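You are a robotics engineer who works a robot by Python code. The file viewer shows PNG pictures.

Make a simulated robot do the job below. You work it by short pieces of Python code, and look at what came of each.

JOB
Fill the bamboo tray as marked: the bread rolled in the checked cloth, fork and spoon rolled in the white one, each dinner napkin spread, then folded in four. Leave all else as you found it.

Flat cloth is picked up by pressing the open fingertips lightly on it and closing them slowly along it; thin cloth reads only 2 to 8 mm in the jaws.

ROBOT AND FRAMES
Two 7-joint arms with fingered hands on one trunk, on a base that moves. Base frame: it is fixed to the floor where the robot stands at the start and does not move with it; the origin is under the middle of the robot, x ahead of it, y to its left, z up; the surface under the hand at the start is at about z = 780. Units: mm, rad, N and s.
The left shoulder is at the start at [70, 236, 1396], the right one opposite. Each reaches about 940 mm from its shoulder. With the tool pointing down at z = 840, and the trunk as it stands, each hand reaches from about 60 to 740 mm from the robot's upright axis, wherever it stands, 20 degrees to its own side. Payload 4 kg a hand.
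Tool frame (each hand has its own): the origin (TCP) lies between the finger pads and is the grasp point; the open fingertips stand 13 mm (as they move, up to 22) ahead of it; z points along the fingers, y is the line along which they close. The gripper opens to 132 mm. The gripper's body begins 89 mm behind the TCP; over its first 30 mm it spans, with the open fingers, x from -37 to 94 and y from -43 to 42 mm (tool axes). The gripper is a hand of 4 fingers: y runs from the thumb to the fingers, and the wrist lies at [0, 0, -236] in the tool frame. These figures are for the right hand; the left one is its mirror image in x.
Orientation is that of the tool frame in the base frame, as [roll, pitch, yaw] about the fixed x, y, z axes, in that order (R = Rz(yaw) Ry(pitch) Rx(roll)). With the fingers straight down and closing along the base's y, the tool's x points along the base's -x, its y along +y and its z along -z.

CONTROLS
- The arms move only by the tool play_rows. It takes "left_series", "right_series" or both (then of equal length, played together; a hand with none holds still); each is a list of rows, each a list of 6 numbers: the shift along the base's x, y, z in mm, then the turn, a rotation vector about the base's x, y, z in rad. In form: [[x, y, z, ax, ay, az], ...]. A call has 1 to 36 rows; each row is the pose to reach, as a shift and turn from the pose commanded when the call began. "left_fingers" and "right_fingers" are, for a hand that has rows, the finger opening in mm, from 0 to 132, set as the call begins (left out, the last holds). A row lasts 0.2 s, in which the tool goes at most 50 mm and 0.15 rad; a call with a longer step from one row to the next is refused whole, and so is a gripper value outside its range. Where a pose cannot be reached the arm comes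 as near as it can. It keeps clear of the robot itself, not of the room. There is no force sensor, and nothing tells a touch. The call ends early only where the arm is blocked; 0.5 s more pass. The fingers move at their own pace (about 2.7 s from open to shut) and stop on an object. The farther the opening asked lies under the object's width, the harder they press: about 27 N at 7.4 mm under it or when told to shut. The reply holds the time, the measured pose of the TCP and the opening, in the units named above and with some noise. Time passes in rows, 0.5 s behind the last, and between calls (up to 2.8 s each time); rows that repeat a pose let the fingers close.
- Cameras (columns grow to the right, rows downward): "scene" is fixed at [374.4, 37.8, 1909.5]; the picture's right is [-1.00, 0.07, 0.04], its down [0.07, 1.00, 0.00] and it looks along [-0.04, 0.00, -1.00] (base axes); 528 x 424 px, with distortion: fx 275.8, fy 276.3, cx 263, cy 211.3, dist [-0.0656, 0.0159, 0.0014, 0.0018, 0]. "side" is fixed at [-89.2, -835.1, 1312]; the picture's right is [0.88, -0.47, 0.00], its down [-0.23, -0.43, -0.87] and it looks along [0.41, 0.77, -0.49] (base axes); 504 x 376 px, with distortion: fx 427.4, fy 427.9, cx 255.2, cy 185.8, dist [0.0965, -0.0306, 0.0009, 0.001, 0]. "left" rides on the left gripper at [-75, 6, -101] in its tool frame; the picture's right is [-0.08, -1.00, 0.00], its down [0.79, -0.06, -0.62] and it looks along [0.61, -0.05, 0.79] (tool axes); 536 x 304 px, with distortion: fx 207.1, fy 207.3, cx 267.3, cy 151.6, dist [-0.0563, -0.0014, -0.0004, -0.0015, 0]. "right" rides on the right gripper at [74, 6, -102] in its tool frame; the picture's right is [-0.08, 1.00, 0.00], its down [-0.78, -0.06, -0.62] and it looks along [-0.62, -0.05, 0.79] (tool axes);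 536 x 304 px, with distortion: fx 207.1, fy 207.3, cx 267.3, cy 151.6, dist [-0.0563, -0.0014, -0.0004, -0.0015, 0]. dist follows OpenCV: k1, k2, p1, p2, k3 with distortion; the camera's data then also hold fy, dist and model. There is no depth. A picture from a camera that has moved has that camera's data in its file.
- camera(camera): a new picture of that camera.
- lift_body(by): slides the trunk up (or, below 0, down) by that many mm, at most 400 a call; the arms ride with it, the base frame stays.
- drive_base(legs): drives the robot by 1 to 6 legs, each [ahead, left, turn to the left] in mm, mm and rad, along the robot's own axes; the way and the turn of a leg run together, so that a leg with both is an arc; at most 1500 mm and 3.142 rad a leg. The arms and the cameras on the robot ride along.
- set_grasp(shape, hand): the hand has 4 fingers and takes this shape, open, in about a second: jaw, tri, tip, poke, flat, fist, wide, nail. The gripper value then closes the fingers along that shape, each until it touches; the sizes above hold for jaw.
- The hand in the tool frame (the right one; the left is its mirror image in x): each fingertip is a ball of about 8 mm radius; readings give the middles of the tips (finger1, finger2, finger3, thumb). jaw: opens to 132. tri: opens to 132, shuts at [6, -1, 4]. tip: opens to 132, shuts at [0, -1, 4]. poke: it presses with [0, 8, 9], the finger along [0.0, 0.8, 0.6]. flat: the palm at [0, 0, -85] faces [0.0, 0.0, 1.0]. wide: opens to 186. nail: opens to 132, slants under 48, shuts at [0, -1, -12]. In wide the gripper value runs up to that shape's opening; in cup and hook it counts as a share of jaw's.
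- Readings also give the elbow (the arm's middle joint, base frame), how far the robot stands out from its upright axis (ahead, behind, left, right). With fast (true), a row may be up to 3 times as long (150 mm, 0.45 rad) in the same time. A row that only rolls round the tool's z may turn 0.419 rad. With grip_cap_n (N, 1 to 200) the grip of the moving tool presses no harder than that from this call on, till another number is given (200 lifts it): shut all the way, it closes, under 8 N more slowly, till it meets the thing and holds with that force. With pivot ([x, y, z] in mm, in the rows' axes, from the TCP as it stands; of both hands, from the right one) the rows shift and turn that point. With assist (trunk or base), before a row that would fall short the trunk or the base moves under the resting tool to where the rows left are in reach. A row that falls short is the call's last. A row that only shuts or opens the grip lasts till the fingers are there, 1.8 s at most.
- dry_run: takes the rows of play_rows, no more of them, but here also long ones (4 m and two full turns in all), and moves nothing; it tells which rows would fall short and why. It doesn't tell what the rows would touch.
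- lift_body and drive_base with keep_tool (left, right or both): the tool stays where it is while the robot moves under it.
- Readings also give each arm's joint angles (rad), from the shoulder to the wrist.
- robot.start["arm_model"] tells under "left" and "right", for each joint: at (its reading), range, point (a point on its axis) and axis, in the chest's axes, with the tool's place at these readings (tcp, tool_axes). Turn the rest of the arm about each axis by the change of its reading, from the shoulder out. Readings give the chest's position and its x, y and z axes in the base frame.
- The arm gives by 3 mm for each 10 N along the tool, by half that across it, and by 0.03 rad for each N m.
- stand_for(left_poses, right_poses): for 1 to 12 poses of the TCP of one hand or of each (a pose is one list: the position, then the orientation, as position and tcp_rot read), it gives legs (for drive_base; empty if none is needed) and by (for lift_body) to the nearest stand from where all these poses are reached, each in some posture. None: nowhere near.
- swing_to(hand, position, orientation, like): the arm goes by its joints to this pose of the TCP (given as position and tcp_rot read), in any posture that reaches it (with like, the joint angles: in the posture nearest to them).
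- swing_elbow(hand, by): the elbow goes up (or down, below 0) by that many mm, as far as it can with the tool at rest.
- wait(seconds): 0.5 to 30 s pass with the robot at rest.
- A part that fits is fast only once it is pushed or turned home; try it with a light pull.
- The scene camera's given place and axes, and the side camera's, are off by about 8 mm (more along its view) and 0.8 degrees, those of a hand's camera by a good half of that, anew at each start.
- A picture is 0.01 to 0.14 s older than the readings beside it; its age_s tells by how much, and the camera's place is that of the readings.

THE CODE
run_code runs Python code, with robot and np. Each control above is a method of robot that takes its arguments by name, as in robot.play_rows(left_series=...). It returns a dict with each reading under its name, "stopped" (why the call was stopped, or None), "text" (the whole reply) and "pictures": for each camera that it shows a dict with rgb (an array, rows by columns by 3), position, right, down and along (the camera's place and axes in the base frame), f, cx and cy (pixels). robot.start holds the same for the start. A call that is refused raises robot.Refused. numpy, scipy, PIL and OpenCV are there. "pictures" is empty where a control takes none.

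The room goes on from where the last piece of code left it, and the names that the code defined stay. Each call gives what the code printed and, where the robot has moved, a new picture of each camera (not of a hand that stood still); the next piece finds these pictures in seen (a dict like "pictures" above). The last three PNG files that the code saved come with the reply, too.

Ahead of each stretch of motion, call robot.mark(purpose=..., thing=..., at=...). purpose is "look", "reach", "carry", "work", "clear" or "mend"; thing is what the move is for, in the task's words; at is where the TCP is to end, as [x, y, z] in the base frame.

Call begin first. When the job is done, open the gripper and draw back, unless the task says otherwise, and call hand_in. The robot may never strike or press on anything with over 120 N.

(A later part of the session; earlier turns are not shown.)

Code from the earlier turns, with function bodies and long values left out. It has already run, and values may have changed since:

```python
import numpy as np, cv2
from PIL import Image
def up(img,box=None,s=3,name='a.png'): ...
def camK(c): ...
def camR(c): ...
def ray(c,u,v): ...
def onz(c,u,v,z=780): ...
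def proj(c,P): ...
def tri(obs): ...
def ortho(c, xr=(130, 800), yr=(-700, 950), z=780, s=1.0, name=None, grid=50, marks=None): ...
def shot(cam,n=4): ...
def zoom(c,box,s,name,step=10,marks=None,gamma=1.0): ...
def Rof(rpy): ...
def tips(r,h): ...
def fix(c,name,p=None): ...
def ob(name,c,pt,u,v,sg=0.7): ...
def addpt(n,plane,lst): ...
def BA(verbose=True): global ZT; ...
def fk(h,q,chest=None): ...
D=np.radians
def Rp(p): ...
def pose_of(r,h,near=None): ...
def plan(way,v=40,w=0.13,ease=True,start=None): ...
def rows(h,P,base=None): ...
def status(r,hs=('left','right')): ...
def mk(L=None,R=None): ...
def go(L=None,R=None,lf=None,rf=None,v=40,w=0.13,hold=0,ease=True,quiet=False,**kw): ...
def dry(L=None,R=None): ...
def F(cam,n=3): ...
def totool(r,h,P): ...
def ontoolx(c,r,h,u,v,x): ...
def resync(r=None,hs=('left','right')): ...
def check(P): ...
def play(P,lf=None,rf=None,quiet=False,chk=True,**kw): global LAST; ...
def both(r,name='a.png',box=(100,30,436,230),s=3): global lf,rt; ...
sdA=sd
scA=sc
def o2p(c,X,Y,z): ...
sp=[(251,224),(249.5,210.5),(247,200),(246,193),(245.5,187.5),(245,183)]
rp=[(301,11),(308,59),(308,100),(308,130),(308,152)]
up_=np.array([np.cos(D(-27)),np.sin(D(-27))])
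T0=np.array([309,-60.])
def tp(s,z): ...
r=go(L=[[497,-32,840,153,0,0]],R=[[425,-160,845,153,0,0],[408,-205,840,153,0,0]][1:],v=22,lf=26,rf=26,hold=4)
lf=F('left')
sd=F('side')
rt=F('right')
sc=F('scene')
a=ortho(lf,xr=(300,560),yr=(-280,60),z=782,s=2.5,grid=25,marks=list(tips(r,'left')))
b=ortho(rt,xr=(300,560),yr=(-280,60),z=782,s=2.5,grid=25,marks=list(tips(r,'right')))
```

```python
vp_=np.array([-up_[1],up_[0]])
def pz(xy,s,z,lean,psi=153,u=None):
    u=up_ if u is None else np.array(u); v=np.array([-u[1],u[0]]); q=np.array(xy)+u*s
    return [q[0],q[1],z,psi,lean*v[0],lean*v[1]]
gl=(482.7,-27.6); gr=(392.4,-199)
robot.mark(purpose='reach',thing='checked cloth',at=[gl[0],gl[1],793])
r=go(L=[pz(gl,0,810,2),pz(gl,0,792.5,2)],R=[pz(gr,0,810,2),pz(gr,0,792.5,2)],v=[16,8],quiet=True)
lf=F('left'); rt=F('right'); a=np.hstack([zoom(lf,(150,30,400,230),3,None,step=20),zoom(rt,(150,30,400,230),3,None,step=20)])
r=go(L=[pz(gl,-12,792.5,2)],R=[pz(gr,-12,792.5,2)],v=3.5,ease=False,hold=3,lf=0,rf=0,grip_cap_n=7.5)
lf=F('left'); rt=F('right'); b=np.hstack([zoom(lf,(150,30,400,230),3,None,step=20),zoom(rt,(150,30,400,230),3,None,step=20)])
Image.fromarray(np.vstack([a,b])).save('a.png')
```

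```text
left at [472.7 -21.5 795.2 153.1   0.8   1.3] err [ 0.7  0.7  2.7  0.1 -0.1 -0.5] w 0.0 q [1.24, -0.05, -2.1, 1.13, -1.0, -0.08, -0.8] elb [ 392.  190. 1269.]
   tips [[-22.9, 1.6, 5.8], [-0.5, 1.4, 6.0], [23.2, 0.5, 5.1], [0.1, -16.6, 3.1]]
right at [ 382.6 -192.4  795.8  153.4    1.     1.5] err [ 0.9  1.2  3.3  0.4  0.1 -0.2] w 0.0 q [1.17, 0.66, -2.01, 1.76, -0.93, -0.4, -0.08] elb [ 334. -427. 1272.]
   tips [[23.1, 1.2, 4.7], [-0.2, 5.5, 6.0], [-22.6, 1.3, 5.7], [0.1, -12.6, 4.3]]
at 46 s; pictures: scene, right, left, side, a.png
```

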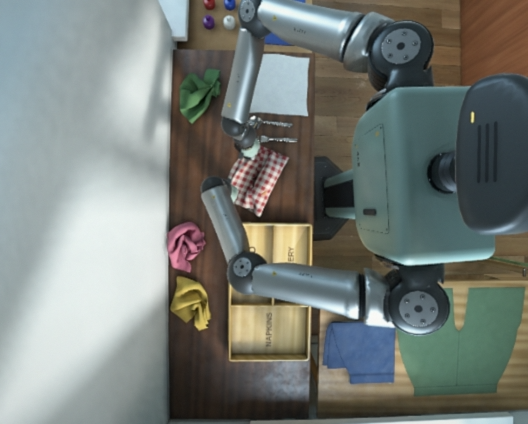

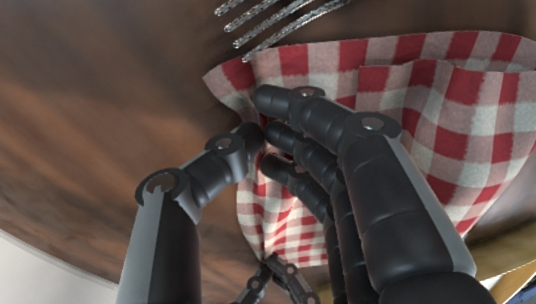

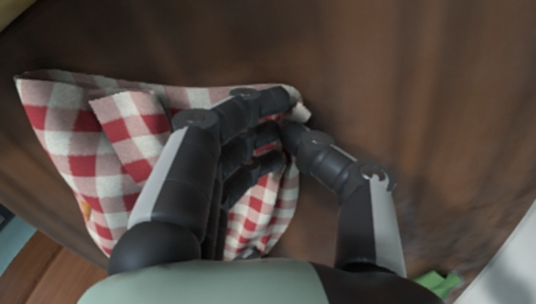

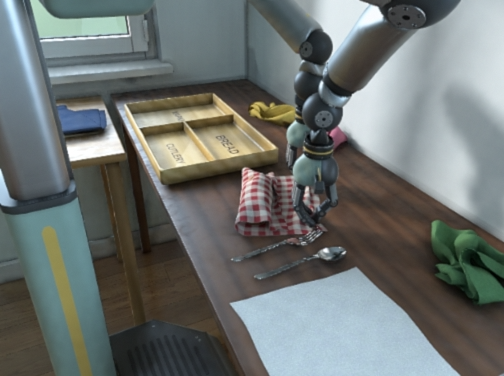

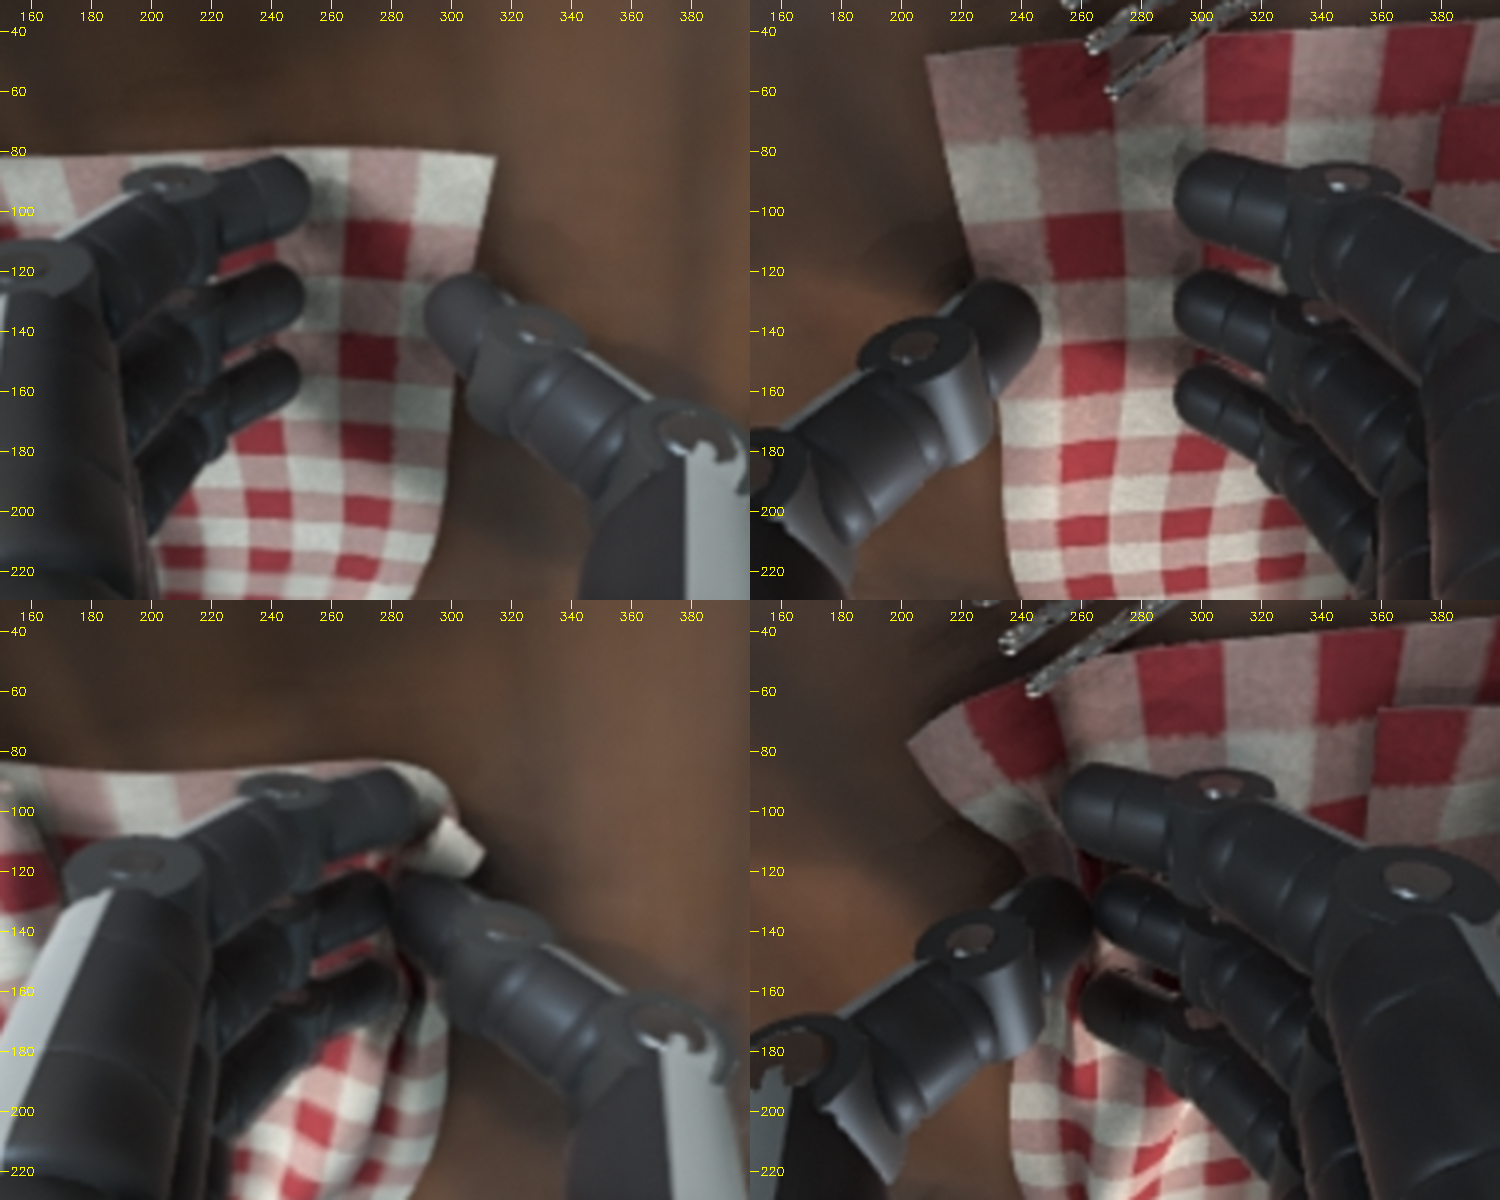

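```python
robot.mark(purpose='work',thing='checked cloth',at=pz(gl,-20,825,0)[:3])
r=go(L=[pz(gl,-20,825,0)],R=[pz(gr,-20,825,0)],v=10)
both(r,box=(130,30,406,230),s=3)
sd=F('side');zoom(sd,(200,130,370,260),6,'b.png')
```

```text
left at [465.  -18.7 823.6 153.2   0.   -0.2] err [ 0.1 -0.2 -1.4  0.2  0.  -0.2] w 0.9 q [1.31, 0.01, -2.08, 1.32, -1.01, -0.13, -0.7] elb [ 404.  214. 1294.]
   tips [[-23.2, -0.8, 2.9], [0.3, 4.7, 4.9], [22.7, -1.5, 3.4], [0.4, -10.5, 1.5]]
right at [ 374.2 -189.7  827.3  153.3    0.1   -0.1] err [-0.4  0.2  2.3  0.3  0.1 -0.1] w 0.0 q [1.23, 0.68, -2.02, 1.89, -1.0, -0.46, 0.02] elb [ 333. -435. 1284.]
   tips [[23.3, -0.6, 3.2], [0.1, 5.9, 7.2], [-23.2, -1.1, 2.9], [0.3, -10.4, 3.3]]
at 49 s; pictures: scene, right, left, side, a.png, b.png
```

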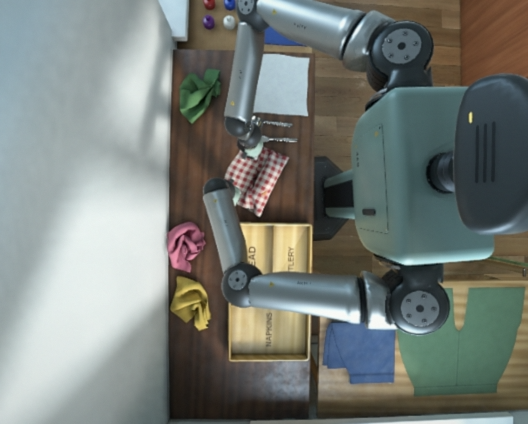

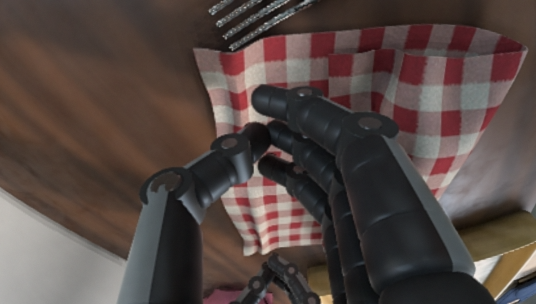

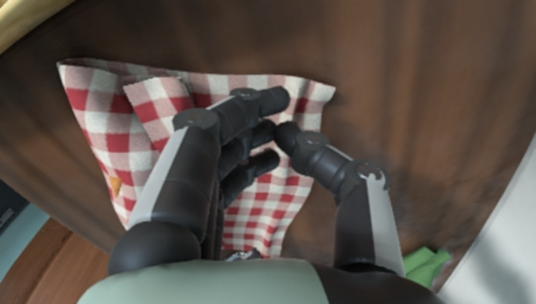

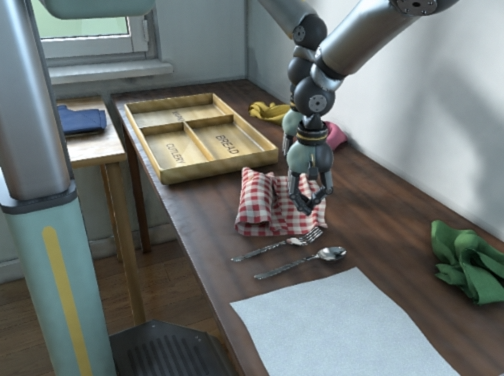

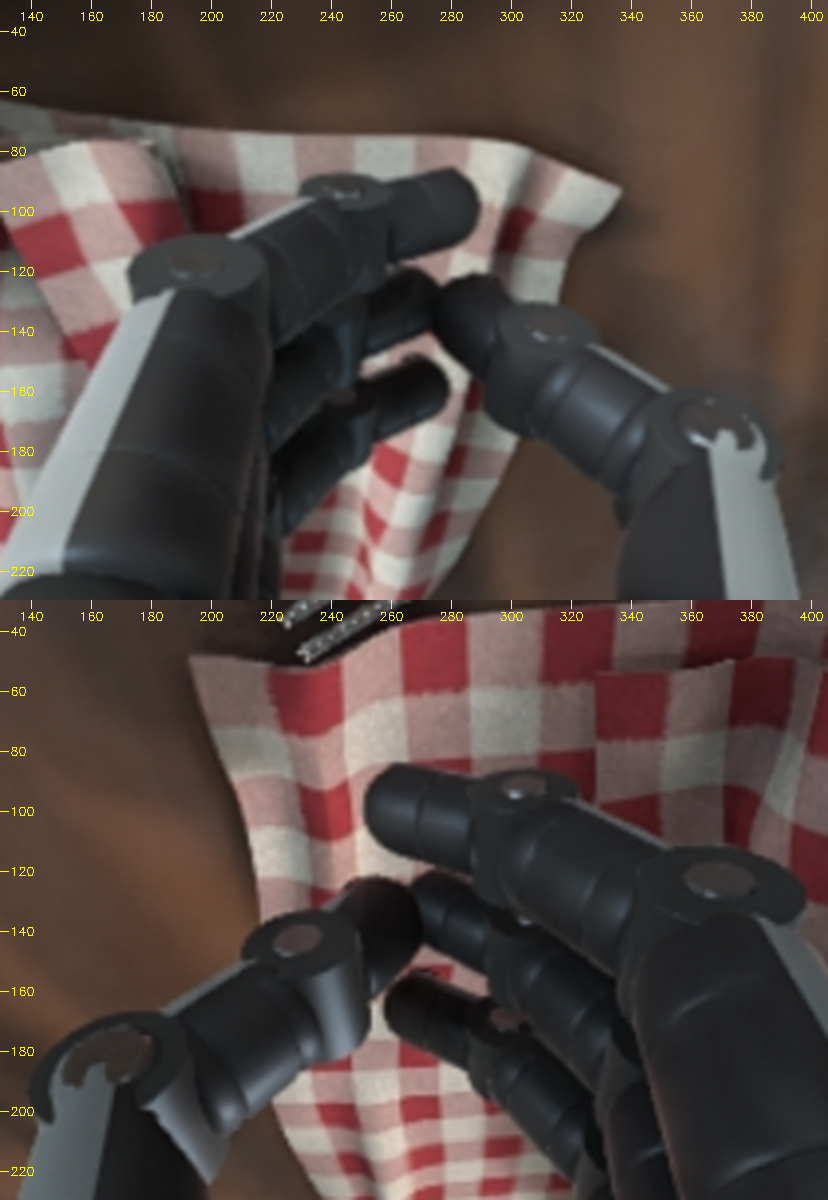

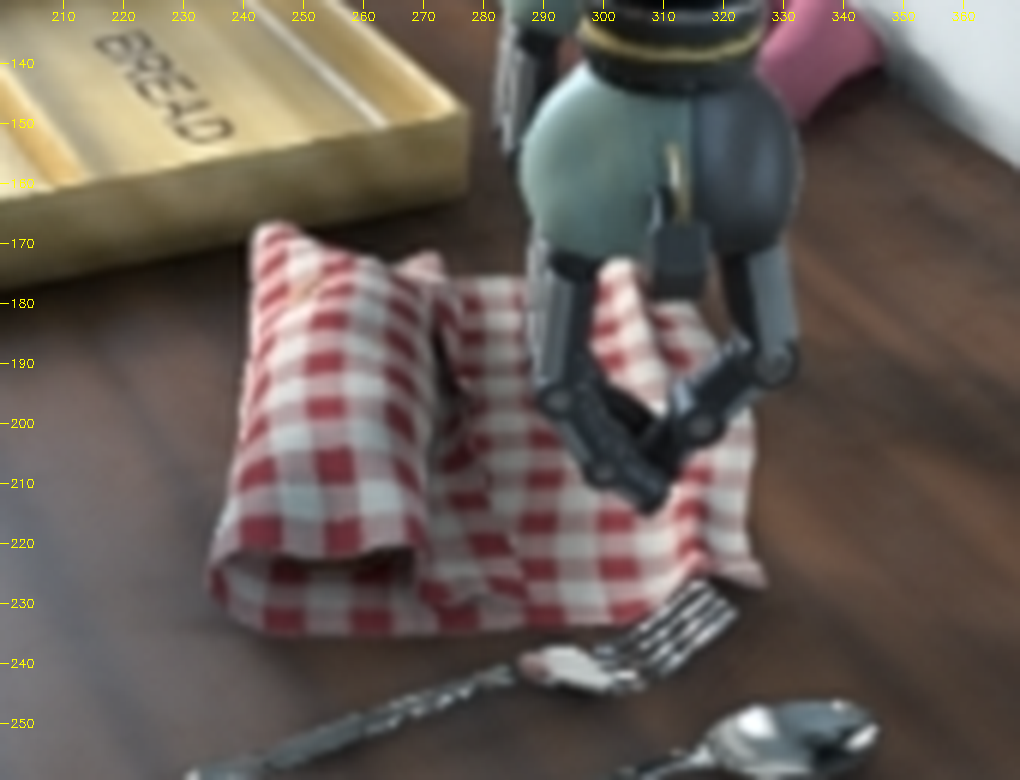

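```python
a=ortho(lf,xr=(300,560),yr=(-280,60),z=783,s=2.5,grid=25,marks=list(tips(r,'left'))); b=ortho(rt,xr=(300,560),yr=(-280,60),z=783,s=2.5,grid=25,marks=list(tips(r,'right')))
Image.fromarray(np.hstack([a,b])).save('a.png')
for c_,L_ in ((lf,[(337,93),(319,115),(304,178),(272,228)]),(rt,[(193,58),(213,100),(215,125),(222,190),(240,228)])):
    print([onz(c_,u,v,783)[:2] for u,v in L_])
```

```text
[array([516.8, -28.1]), array([499.4, -41.6]), array([ 468.1, -107.4]), array([ 403.8, -182.3])]
[array([ 396.8, -240.9]), array([ 404.7, -211.2]), array([ 417.2, -194. ]), array([ 461.4, -130.5]), array([487.4, -63.3])]
at 49 s; pictures: a.png
```

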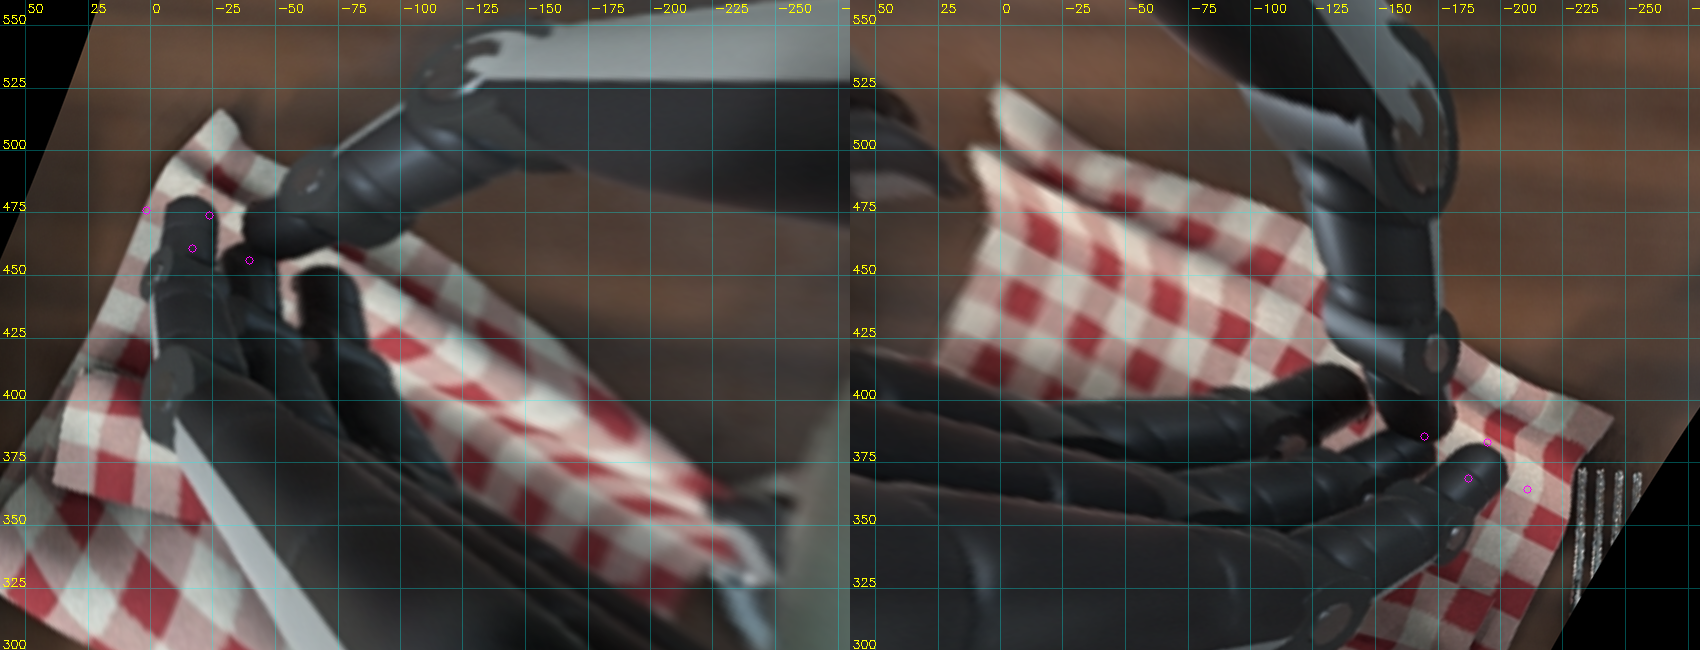

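```python
gl=(468.5,-29); gr=(377.5,-192)
robot.mark(purpose='mend',thing='checked cloth',at=[gl[0],gl[1],793])
r=go(L=[pz(gl,0,812,2),pz(gl,0,792.5,2)],R=[pz(gr,0,812,2),pz(gr,0,792.5,2)],v=[5,7],lf=40,rf=40,grip_cap_n=200)
lf=F('left'); rt=F('right'); a=np.hstack([zoom(lf,(150,30,400,230),3,None,step=20),zoom(rt,(150,30,400,230),3,None,step=20)])
r=go(L=[pz(gl,-18,793,2)],R=[pz(gr,-18,793,2)],v=3.5,ease=False,hold=3,lf=0,rf=0,grip_cap_n=7.5)
lf=F('left'); rt=F('right'); b=np.hstack([zoom(lf,(150,30,400,230),3,None,step=20),zoom(rt,(150,30,400,230),3,None,step=20)])
Image.fromarray(np.vstack([a,b])).save('a.png')
```

```text
left at [470.1 -29.4 796.1 153.3   0.6   1.1] err [ 1.6 -0.4  3.6  0.3 -0.3 -0.7] w 40.0 q [1.25, -0.07, -2.11, 1.13, -0.99, -0.08, -0.77] elb [ 392.  186. 1268.]
   tips [[-22.9, 28.7, 5.7], [-0.8, 28.4, 4.3], [23.0, 28.4, 4.5], [0.4, -28.9, 3.1]]
right at [ 377.6 -191.   795.5  153.3    0.7    1.3] err [ 0.1  1.   3.   0.3 -0.2 -0.5] w 39.9 q [1.17, 0.66, -2.02, 1.77, -0.93, -0.42, -0.07] elb [ 333. -426. 1269.]
   tips [[23.2, 28.3, 5.7], [-0.5, 27.7, 3.8], [-22.5, 28.2, 5.5], [-0.6, -29.1, 2.9]]
left at [453.6 -21.6 795.2 153.3   0.5   1.1] err [ 1.1 -0.8  2.2  0.3 -0.4 -0.7] w 0.1 q [1.25, -0.03, -2.11, 1.22, -0.99, -0.12, -0.74] elb [ 395.  200. 1272.]
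   tips [[-22.7, 1.1, 6.4], [0.4, 5.6, 6.6], [22.4, 1.5, 4.6], [0.2, -13.3, 3.0]]
right at [ 361.6 -182.9  797.   153.4    0.8    1.4] err [ 0.1  0.9  4.   0.4 -0.1 -0.3] w 0.1 q [1.16, 0.66, -2.02, 1.81, -0.94, -0.45, -0.03] elb [ 329. -424. 1266.]
   tips [[23.2, 2.1, 5.2], [0.4, 4.8, 6.9], [-23.2, 2.2, 5.4], [0.2, -12.4, 4.3]]
at 54 s; pictures: scene, right, left, side, a.png
```

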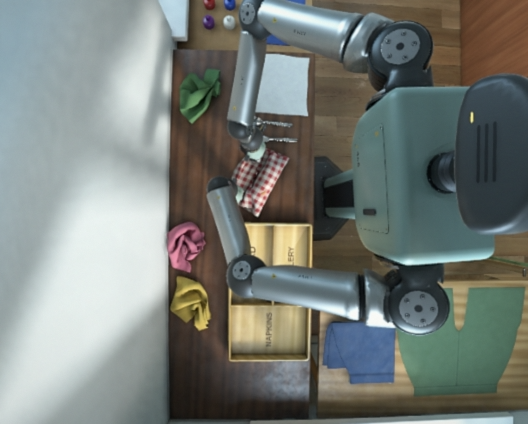

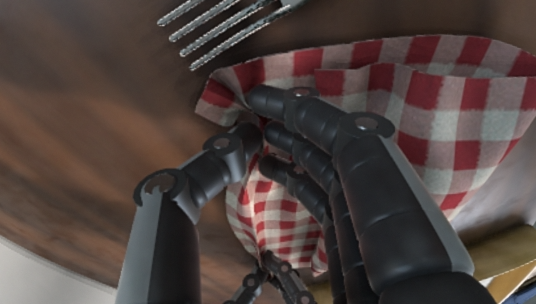

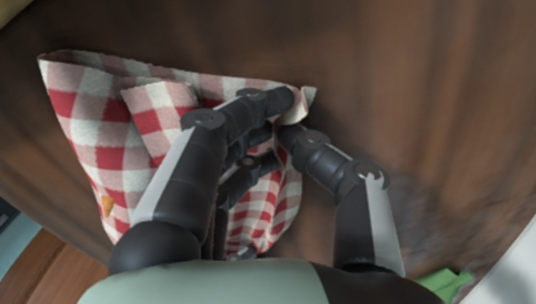

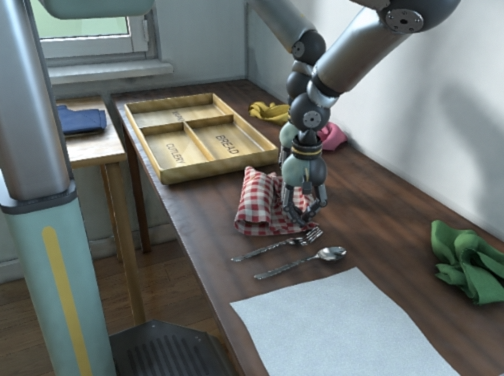

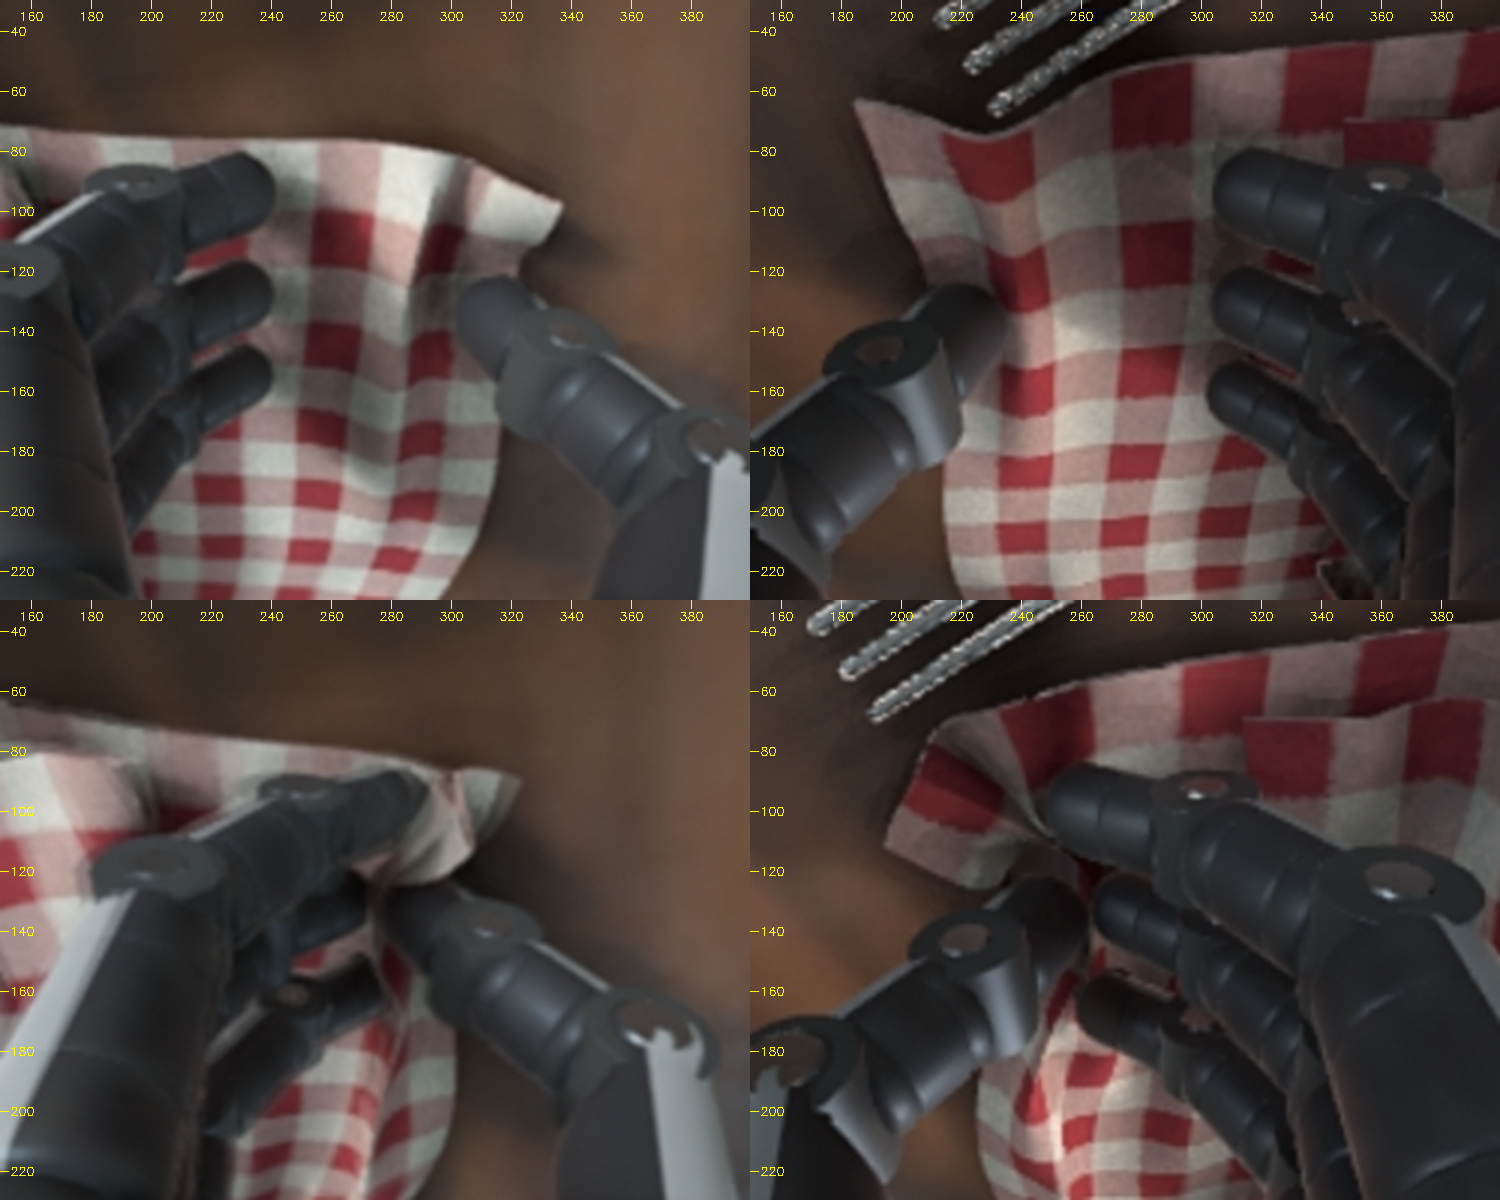

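```python
robot.mark(purpose='work',thing='checked cloth',at=pz(gl,-24,822,0)[:3])
r=go(L=[pz(gl,-24,822,0)],R=[pz(gr,-24,822,0)],v=8,lf=0,rf=0,grip_cap_n=15)
both(r,box=(130,30,406,230),s=3)
sd=F('side');zoom(sd,(200,130,370,260),6,'b.png')
```

```text
left at [447.8 -17.8 821.8 153.2  -0.2  -0.5] err [ 0.7  0.3 -0.2  0.2 -0.2 -0.5] w 0.1 q [1.3, 0.03, -2.08, 1.38, -1.01, -0.18, -0.67] elb [ 403.  217. 1290.]
   tips [[-23.2, -7.2, 2.4], [0.6, 8.0, 6.2], [22.8, -6.0, 2.3], [0.2, -9.6, 1.9]]
right at [ 356.7 -181.1  822.2  153.4    0.1    0.2] err [0.6 0.  0.2 0.4 0.1 0.2] w 0.1 q [1.19, 0.68, -2.01, 1.92, -1.0, -0.5, 0.05] elb [ 332. -430. 1274.]
   tips [[22.7, -4.7, 0.7], [-0.3, 6.2, 6.9], [-22.6, -5.1, 1.8], [-0.7, -5.4, 1.8]]
at 56 s; pictures: scene, right, left, side, a.png, b.png
```

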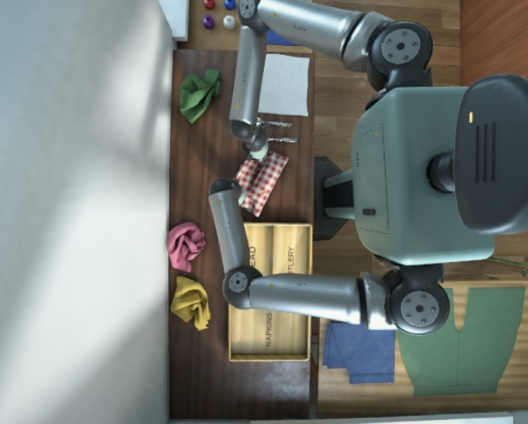

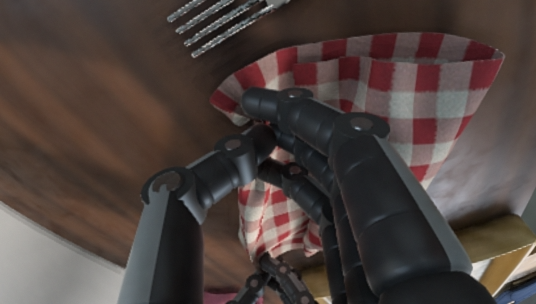

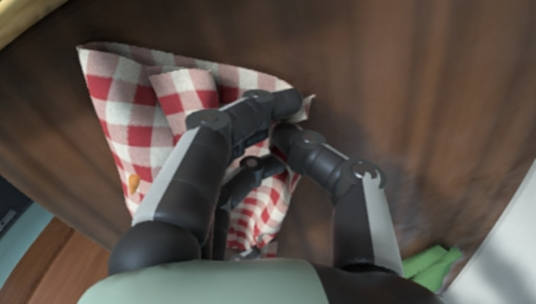

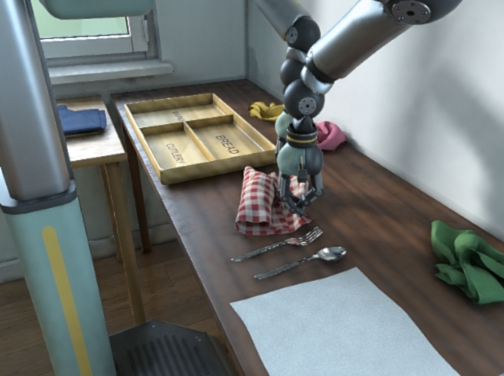

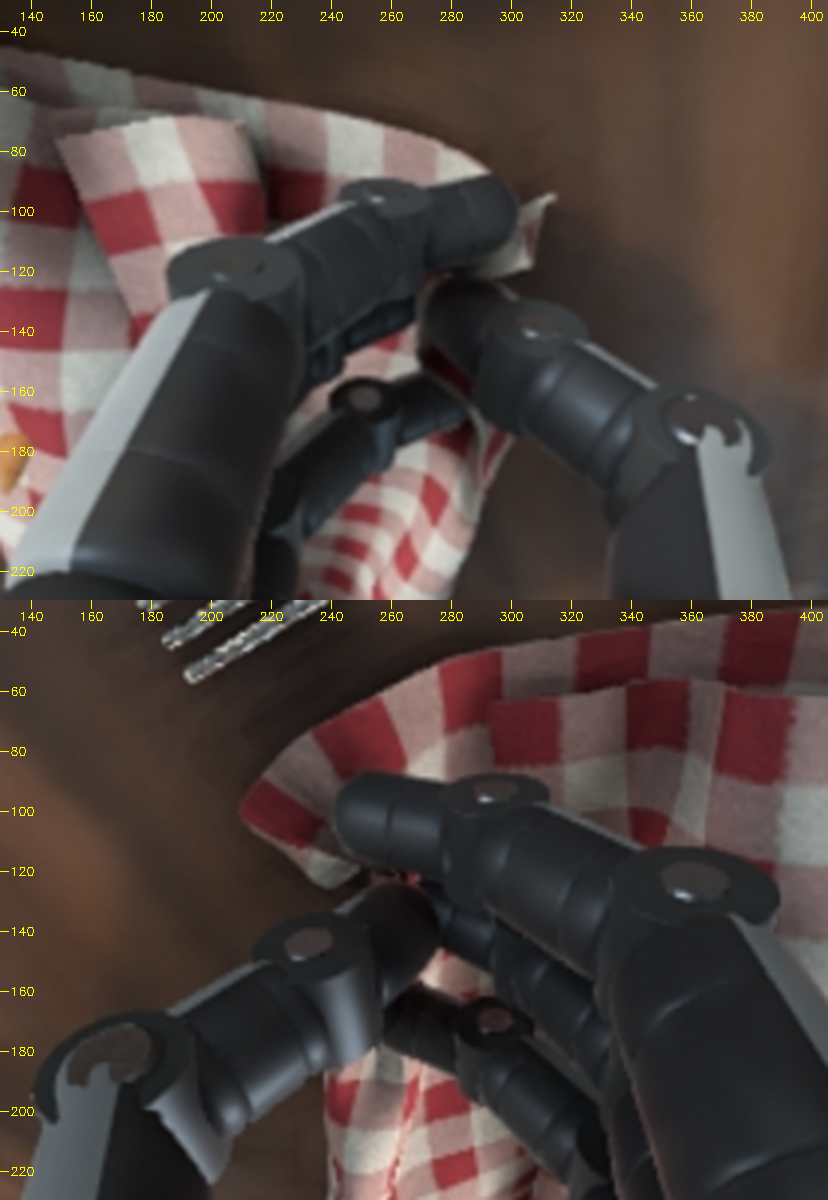

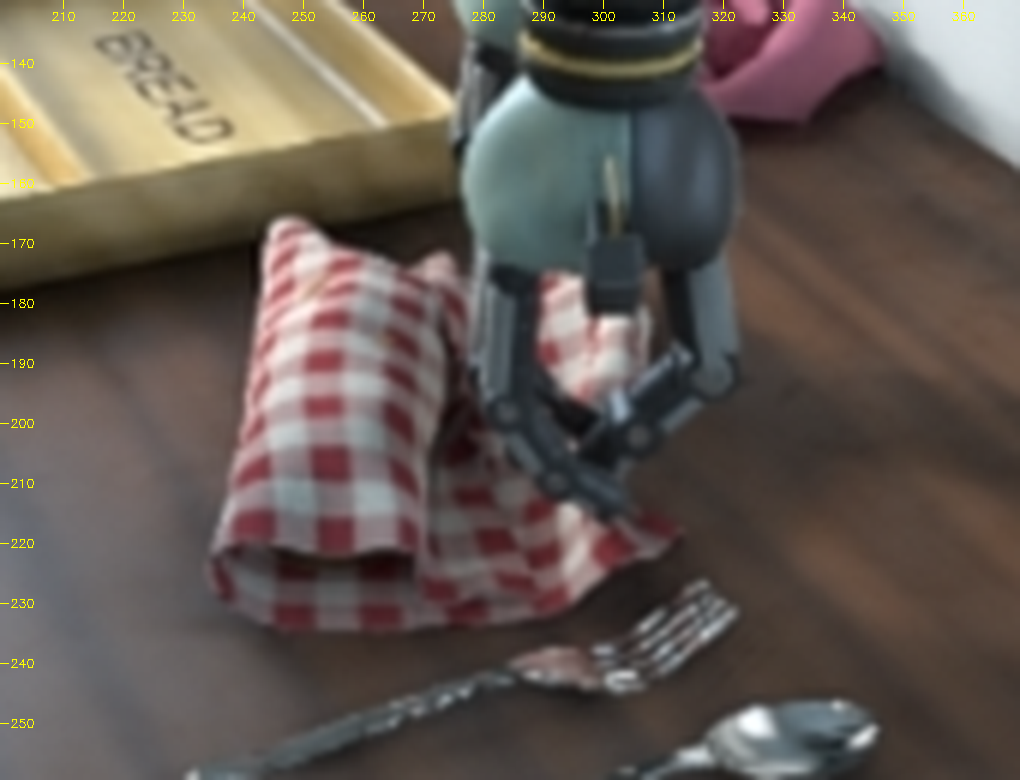

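```python
robot.mark(purpose='work',thing='checked cloth',at=pz(gr,-135,840,0)[:3])
# gl is at s=118, gr at s=110 from the bundle's middle
r=go(L=[pz(gl,-60,852,0),pz(gl,-108,860,0),pz(gl,-146,838,0)],R=[pz(gr,-55,850,0),pz(gr,-102,858,0),pz(gr,-133,841,0)],v=14)
both(r,box=(60,30,476,304),s=2.4)
sd=F('side');zoom(sd,(200,130,370,260),6,'b.png')
```

```text
left at [339.6  36.5 837.  153.2  -0.2  -0.5] err [ 1.2 -0.8 -1.   0.2 -0.2 -0.5] w 0.1 q [1.3, 0.21, -2.12, 1.84, -1.04, -0.42, -0.44] elb [ 399.  278. 1284.]
   tips [[-23.2, -7.2, 2.4], [-0.3, 7.5, 7.3], [22.7, -8.1, 2.2], [-0.1, -8.0, 2.0]]
right at [ 256.5 -130.6  842.1  153.4    0.1    0.2] err [-2.5  1.   1.1  0.4  0.1  0.2] w 0.1 q [1.12, 0.54, -2.04, 2.14, -1.15, -0.69, 0.43] elb [ 345. -391. 1246.]
   tips [[22.9, -3.9, 0.6], [0.3, 7.7, 6.5], [-23.2, -4.5, 2.3], [-0.1, -3.0, 0.6]]
at 58 s; pictures: scene, right, left, side, a.png, b.png
```

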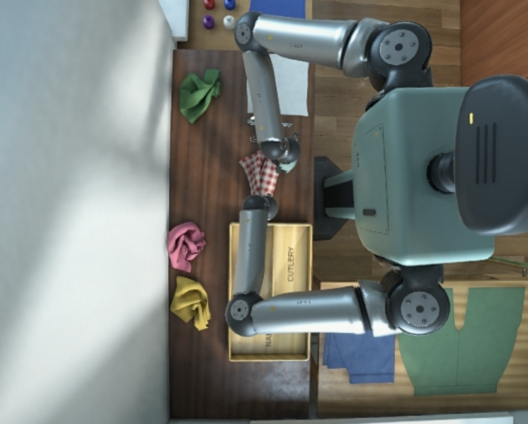

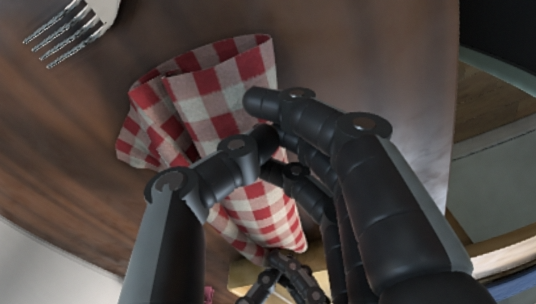

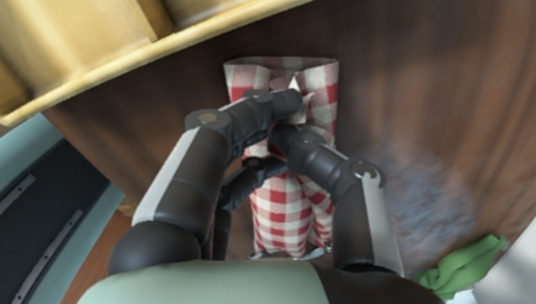

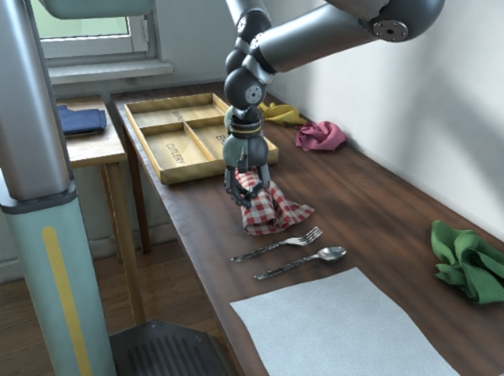

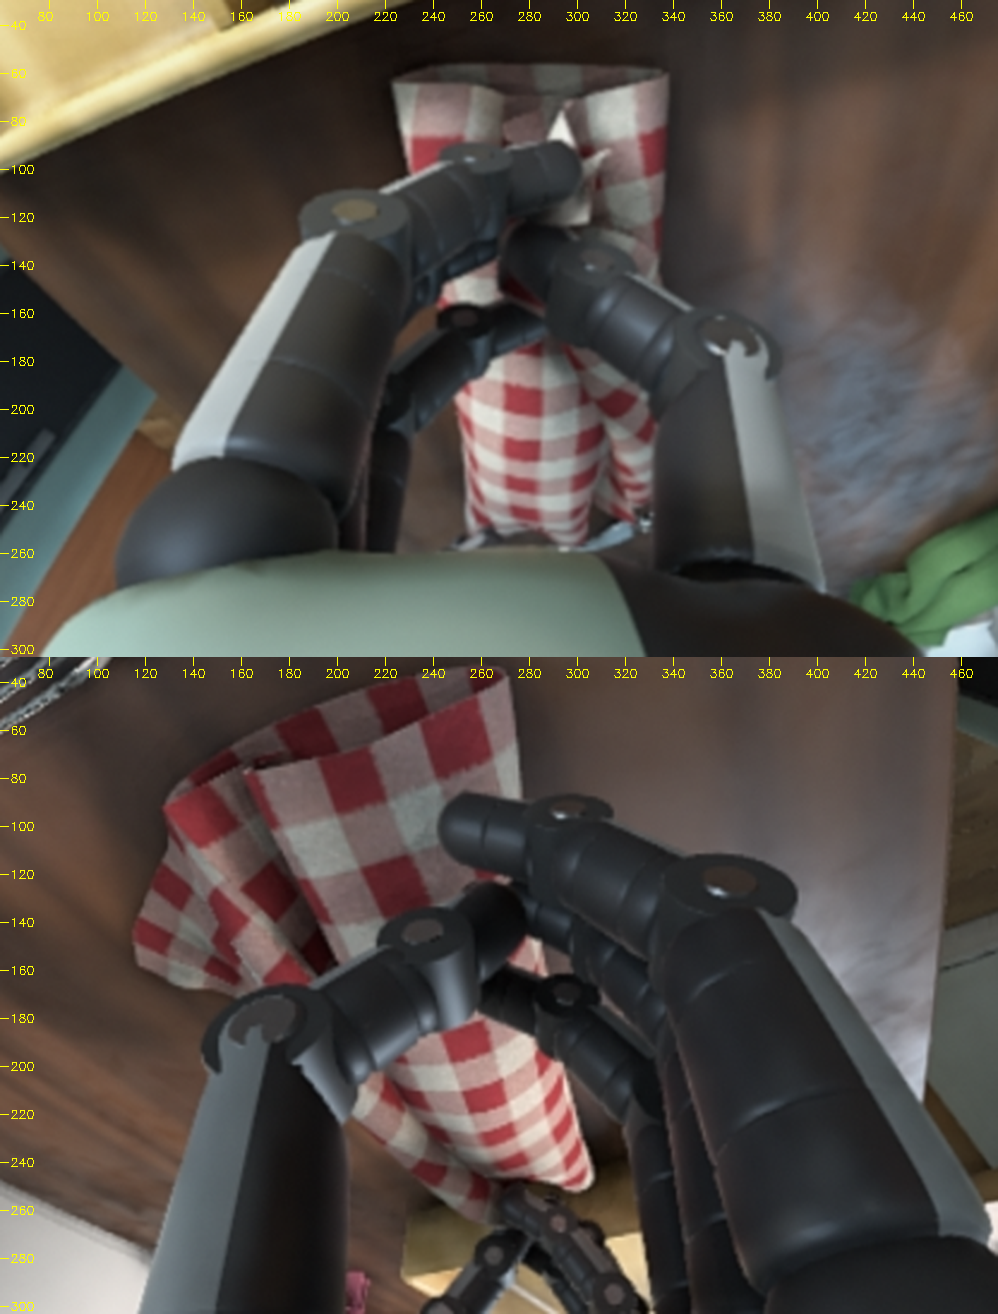

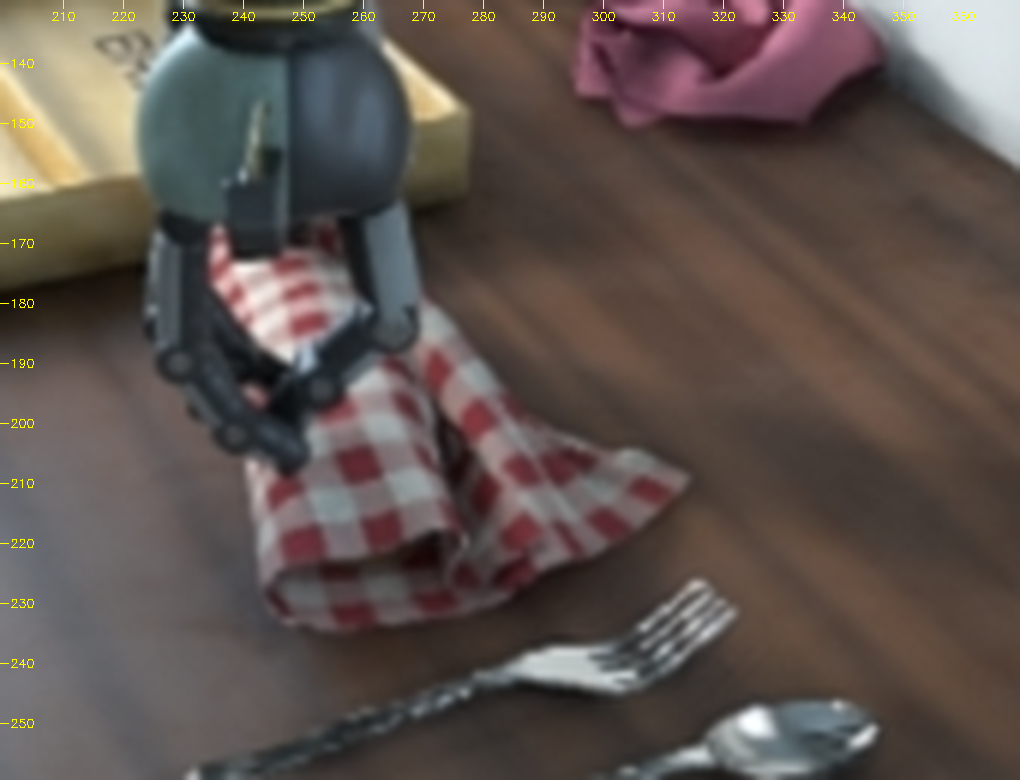

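```python
print(onz(sd,314,209,784),onz(sd,304,204.5,784),onz(sd,297,222,784))
robot.mark(purpose='mend',thing='checked cloth',at=[385,-160,850])
r=go(R=[[300,-155,868,150,0,0],[385,-165,850,145,0,0]],rf=52,v=24,grip_cap_n=200)
rt=F('right'); sd=F('side'); sc=F('scene')
zoom(rt,(60,0,476,304),3,'a.png',step=20)
a=ortho(rt,xr=(230,480),yr=(-250,60),z=784,s=2.6,grid=25,marks=list(tips(r,'right'))); b=ortho(sd,xr=(230,480),yr=(-250,60),z=784,s=2.6,grid=25)
Image.fromarray(np.hstack([a,b])).save('b.png')
```

```text
[ 418.  -158.7  784. ] [ 408.5 -131.7  784. ] [ 355. -185.  784.]
right at [ 384.1 -166.   851.7  145.7    0.1   -0.3] err [-0.9 -1.   1.7  0.7  0.1 -0.3] w 51.7 q [1.24, 0.64, -1.94, 1.9, -1.1, -0.44, 0.24] elb [ 347. -415. 1290.]
   tips [[23.8, 34.7, 4.6], [-0.2, 34.5, 5.4], [-23.2, 33.2, 6.0], [-0.3, -35.6, 2.1]]
at 61 s; pictures: scene, right, side, a.png, b.png
```

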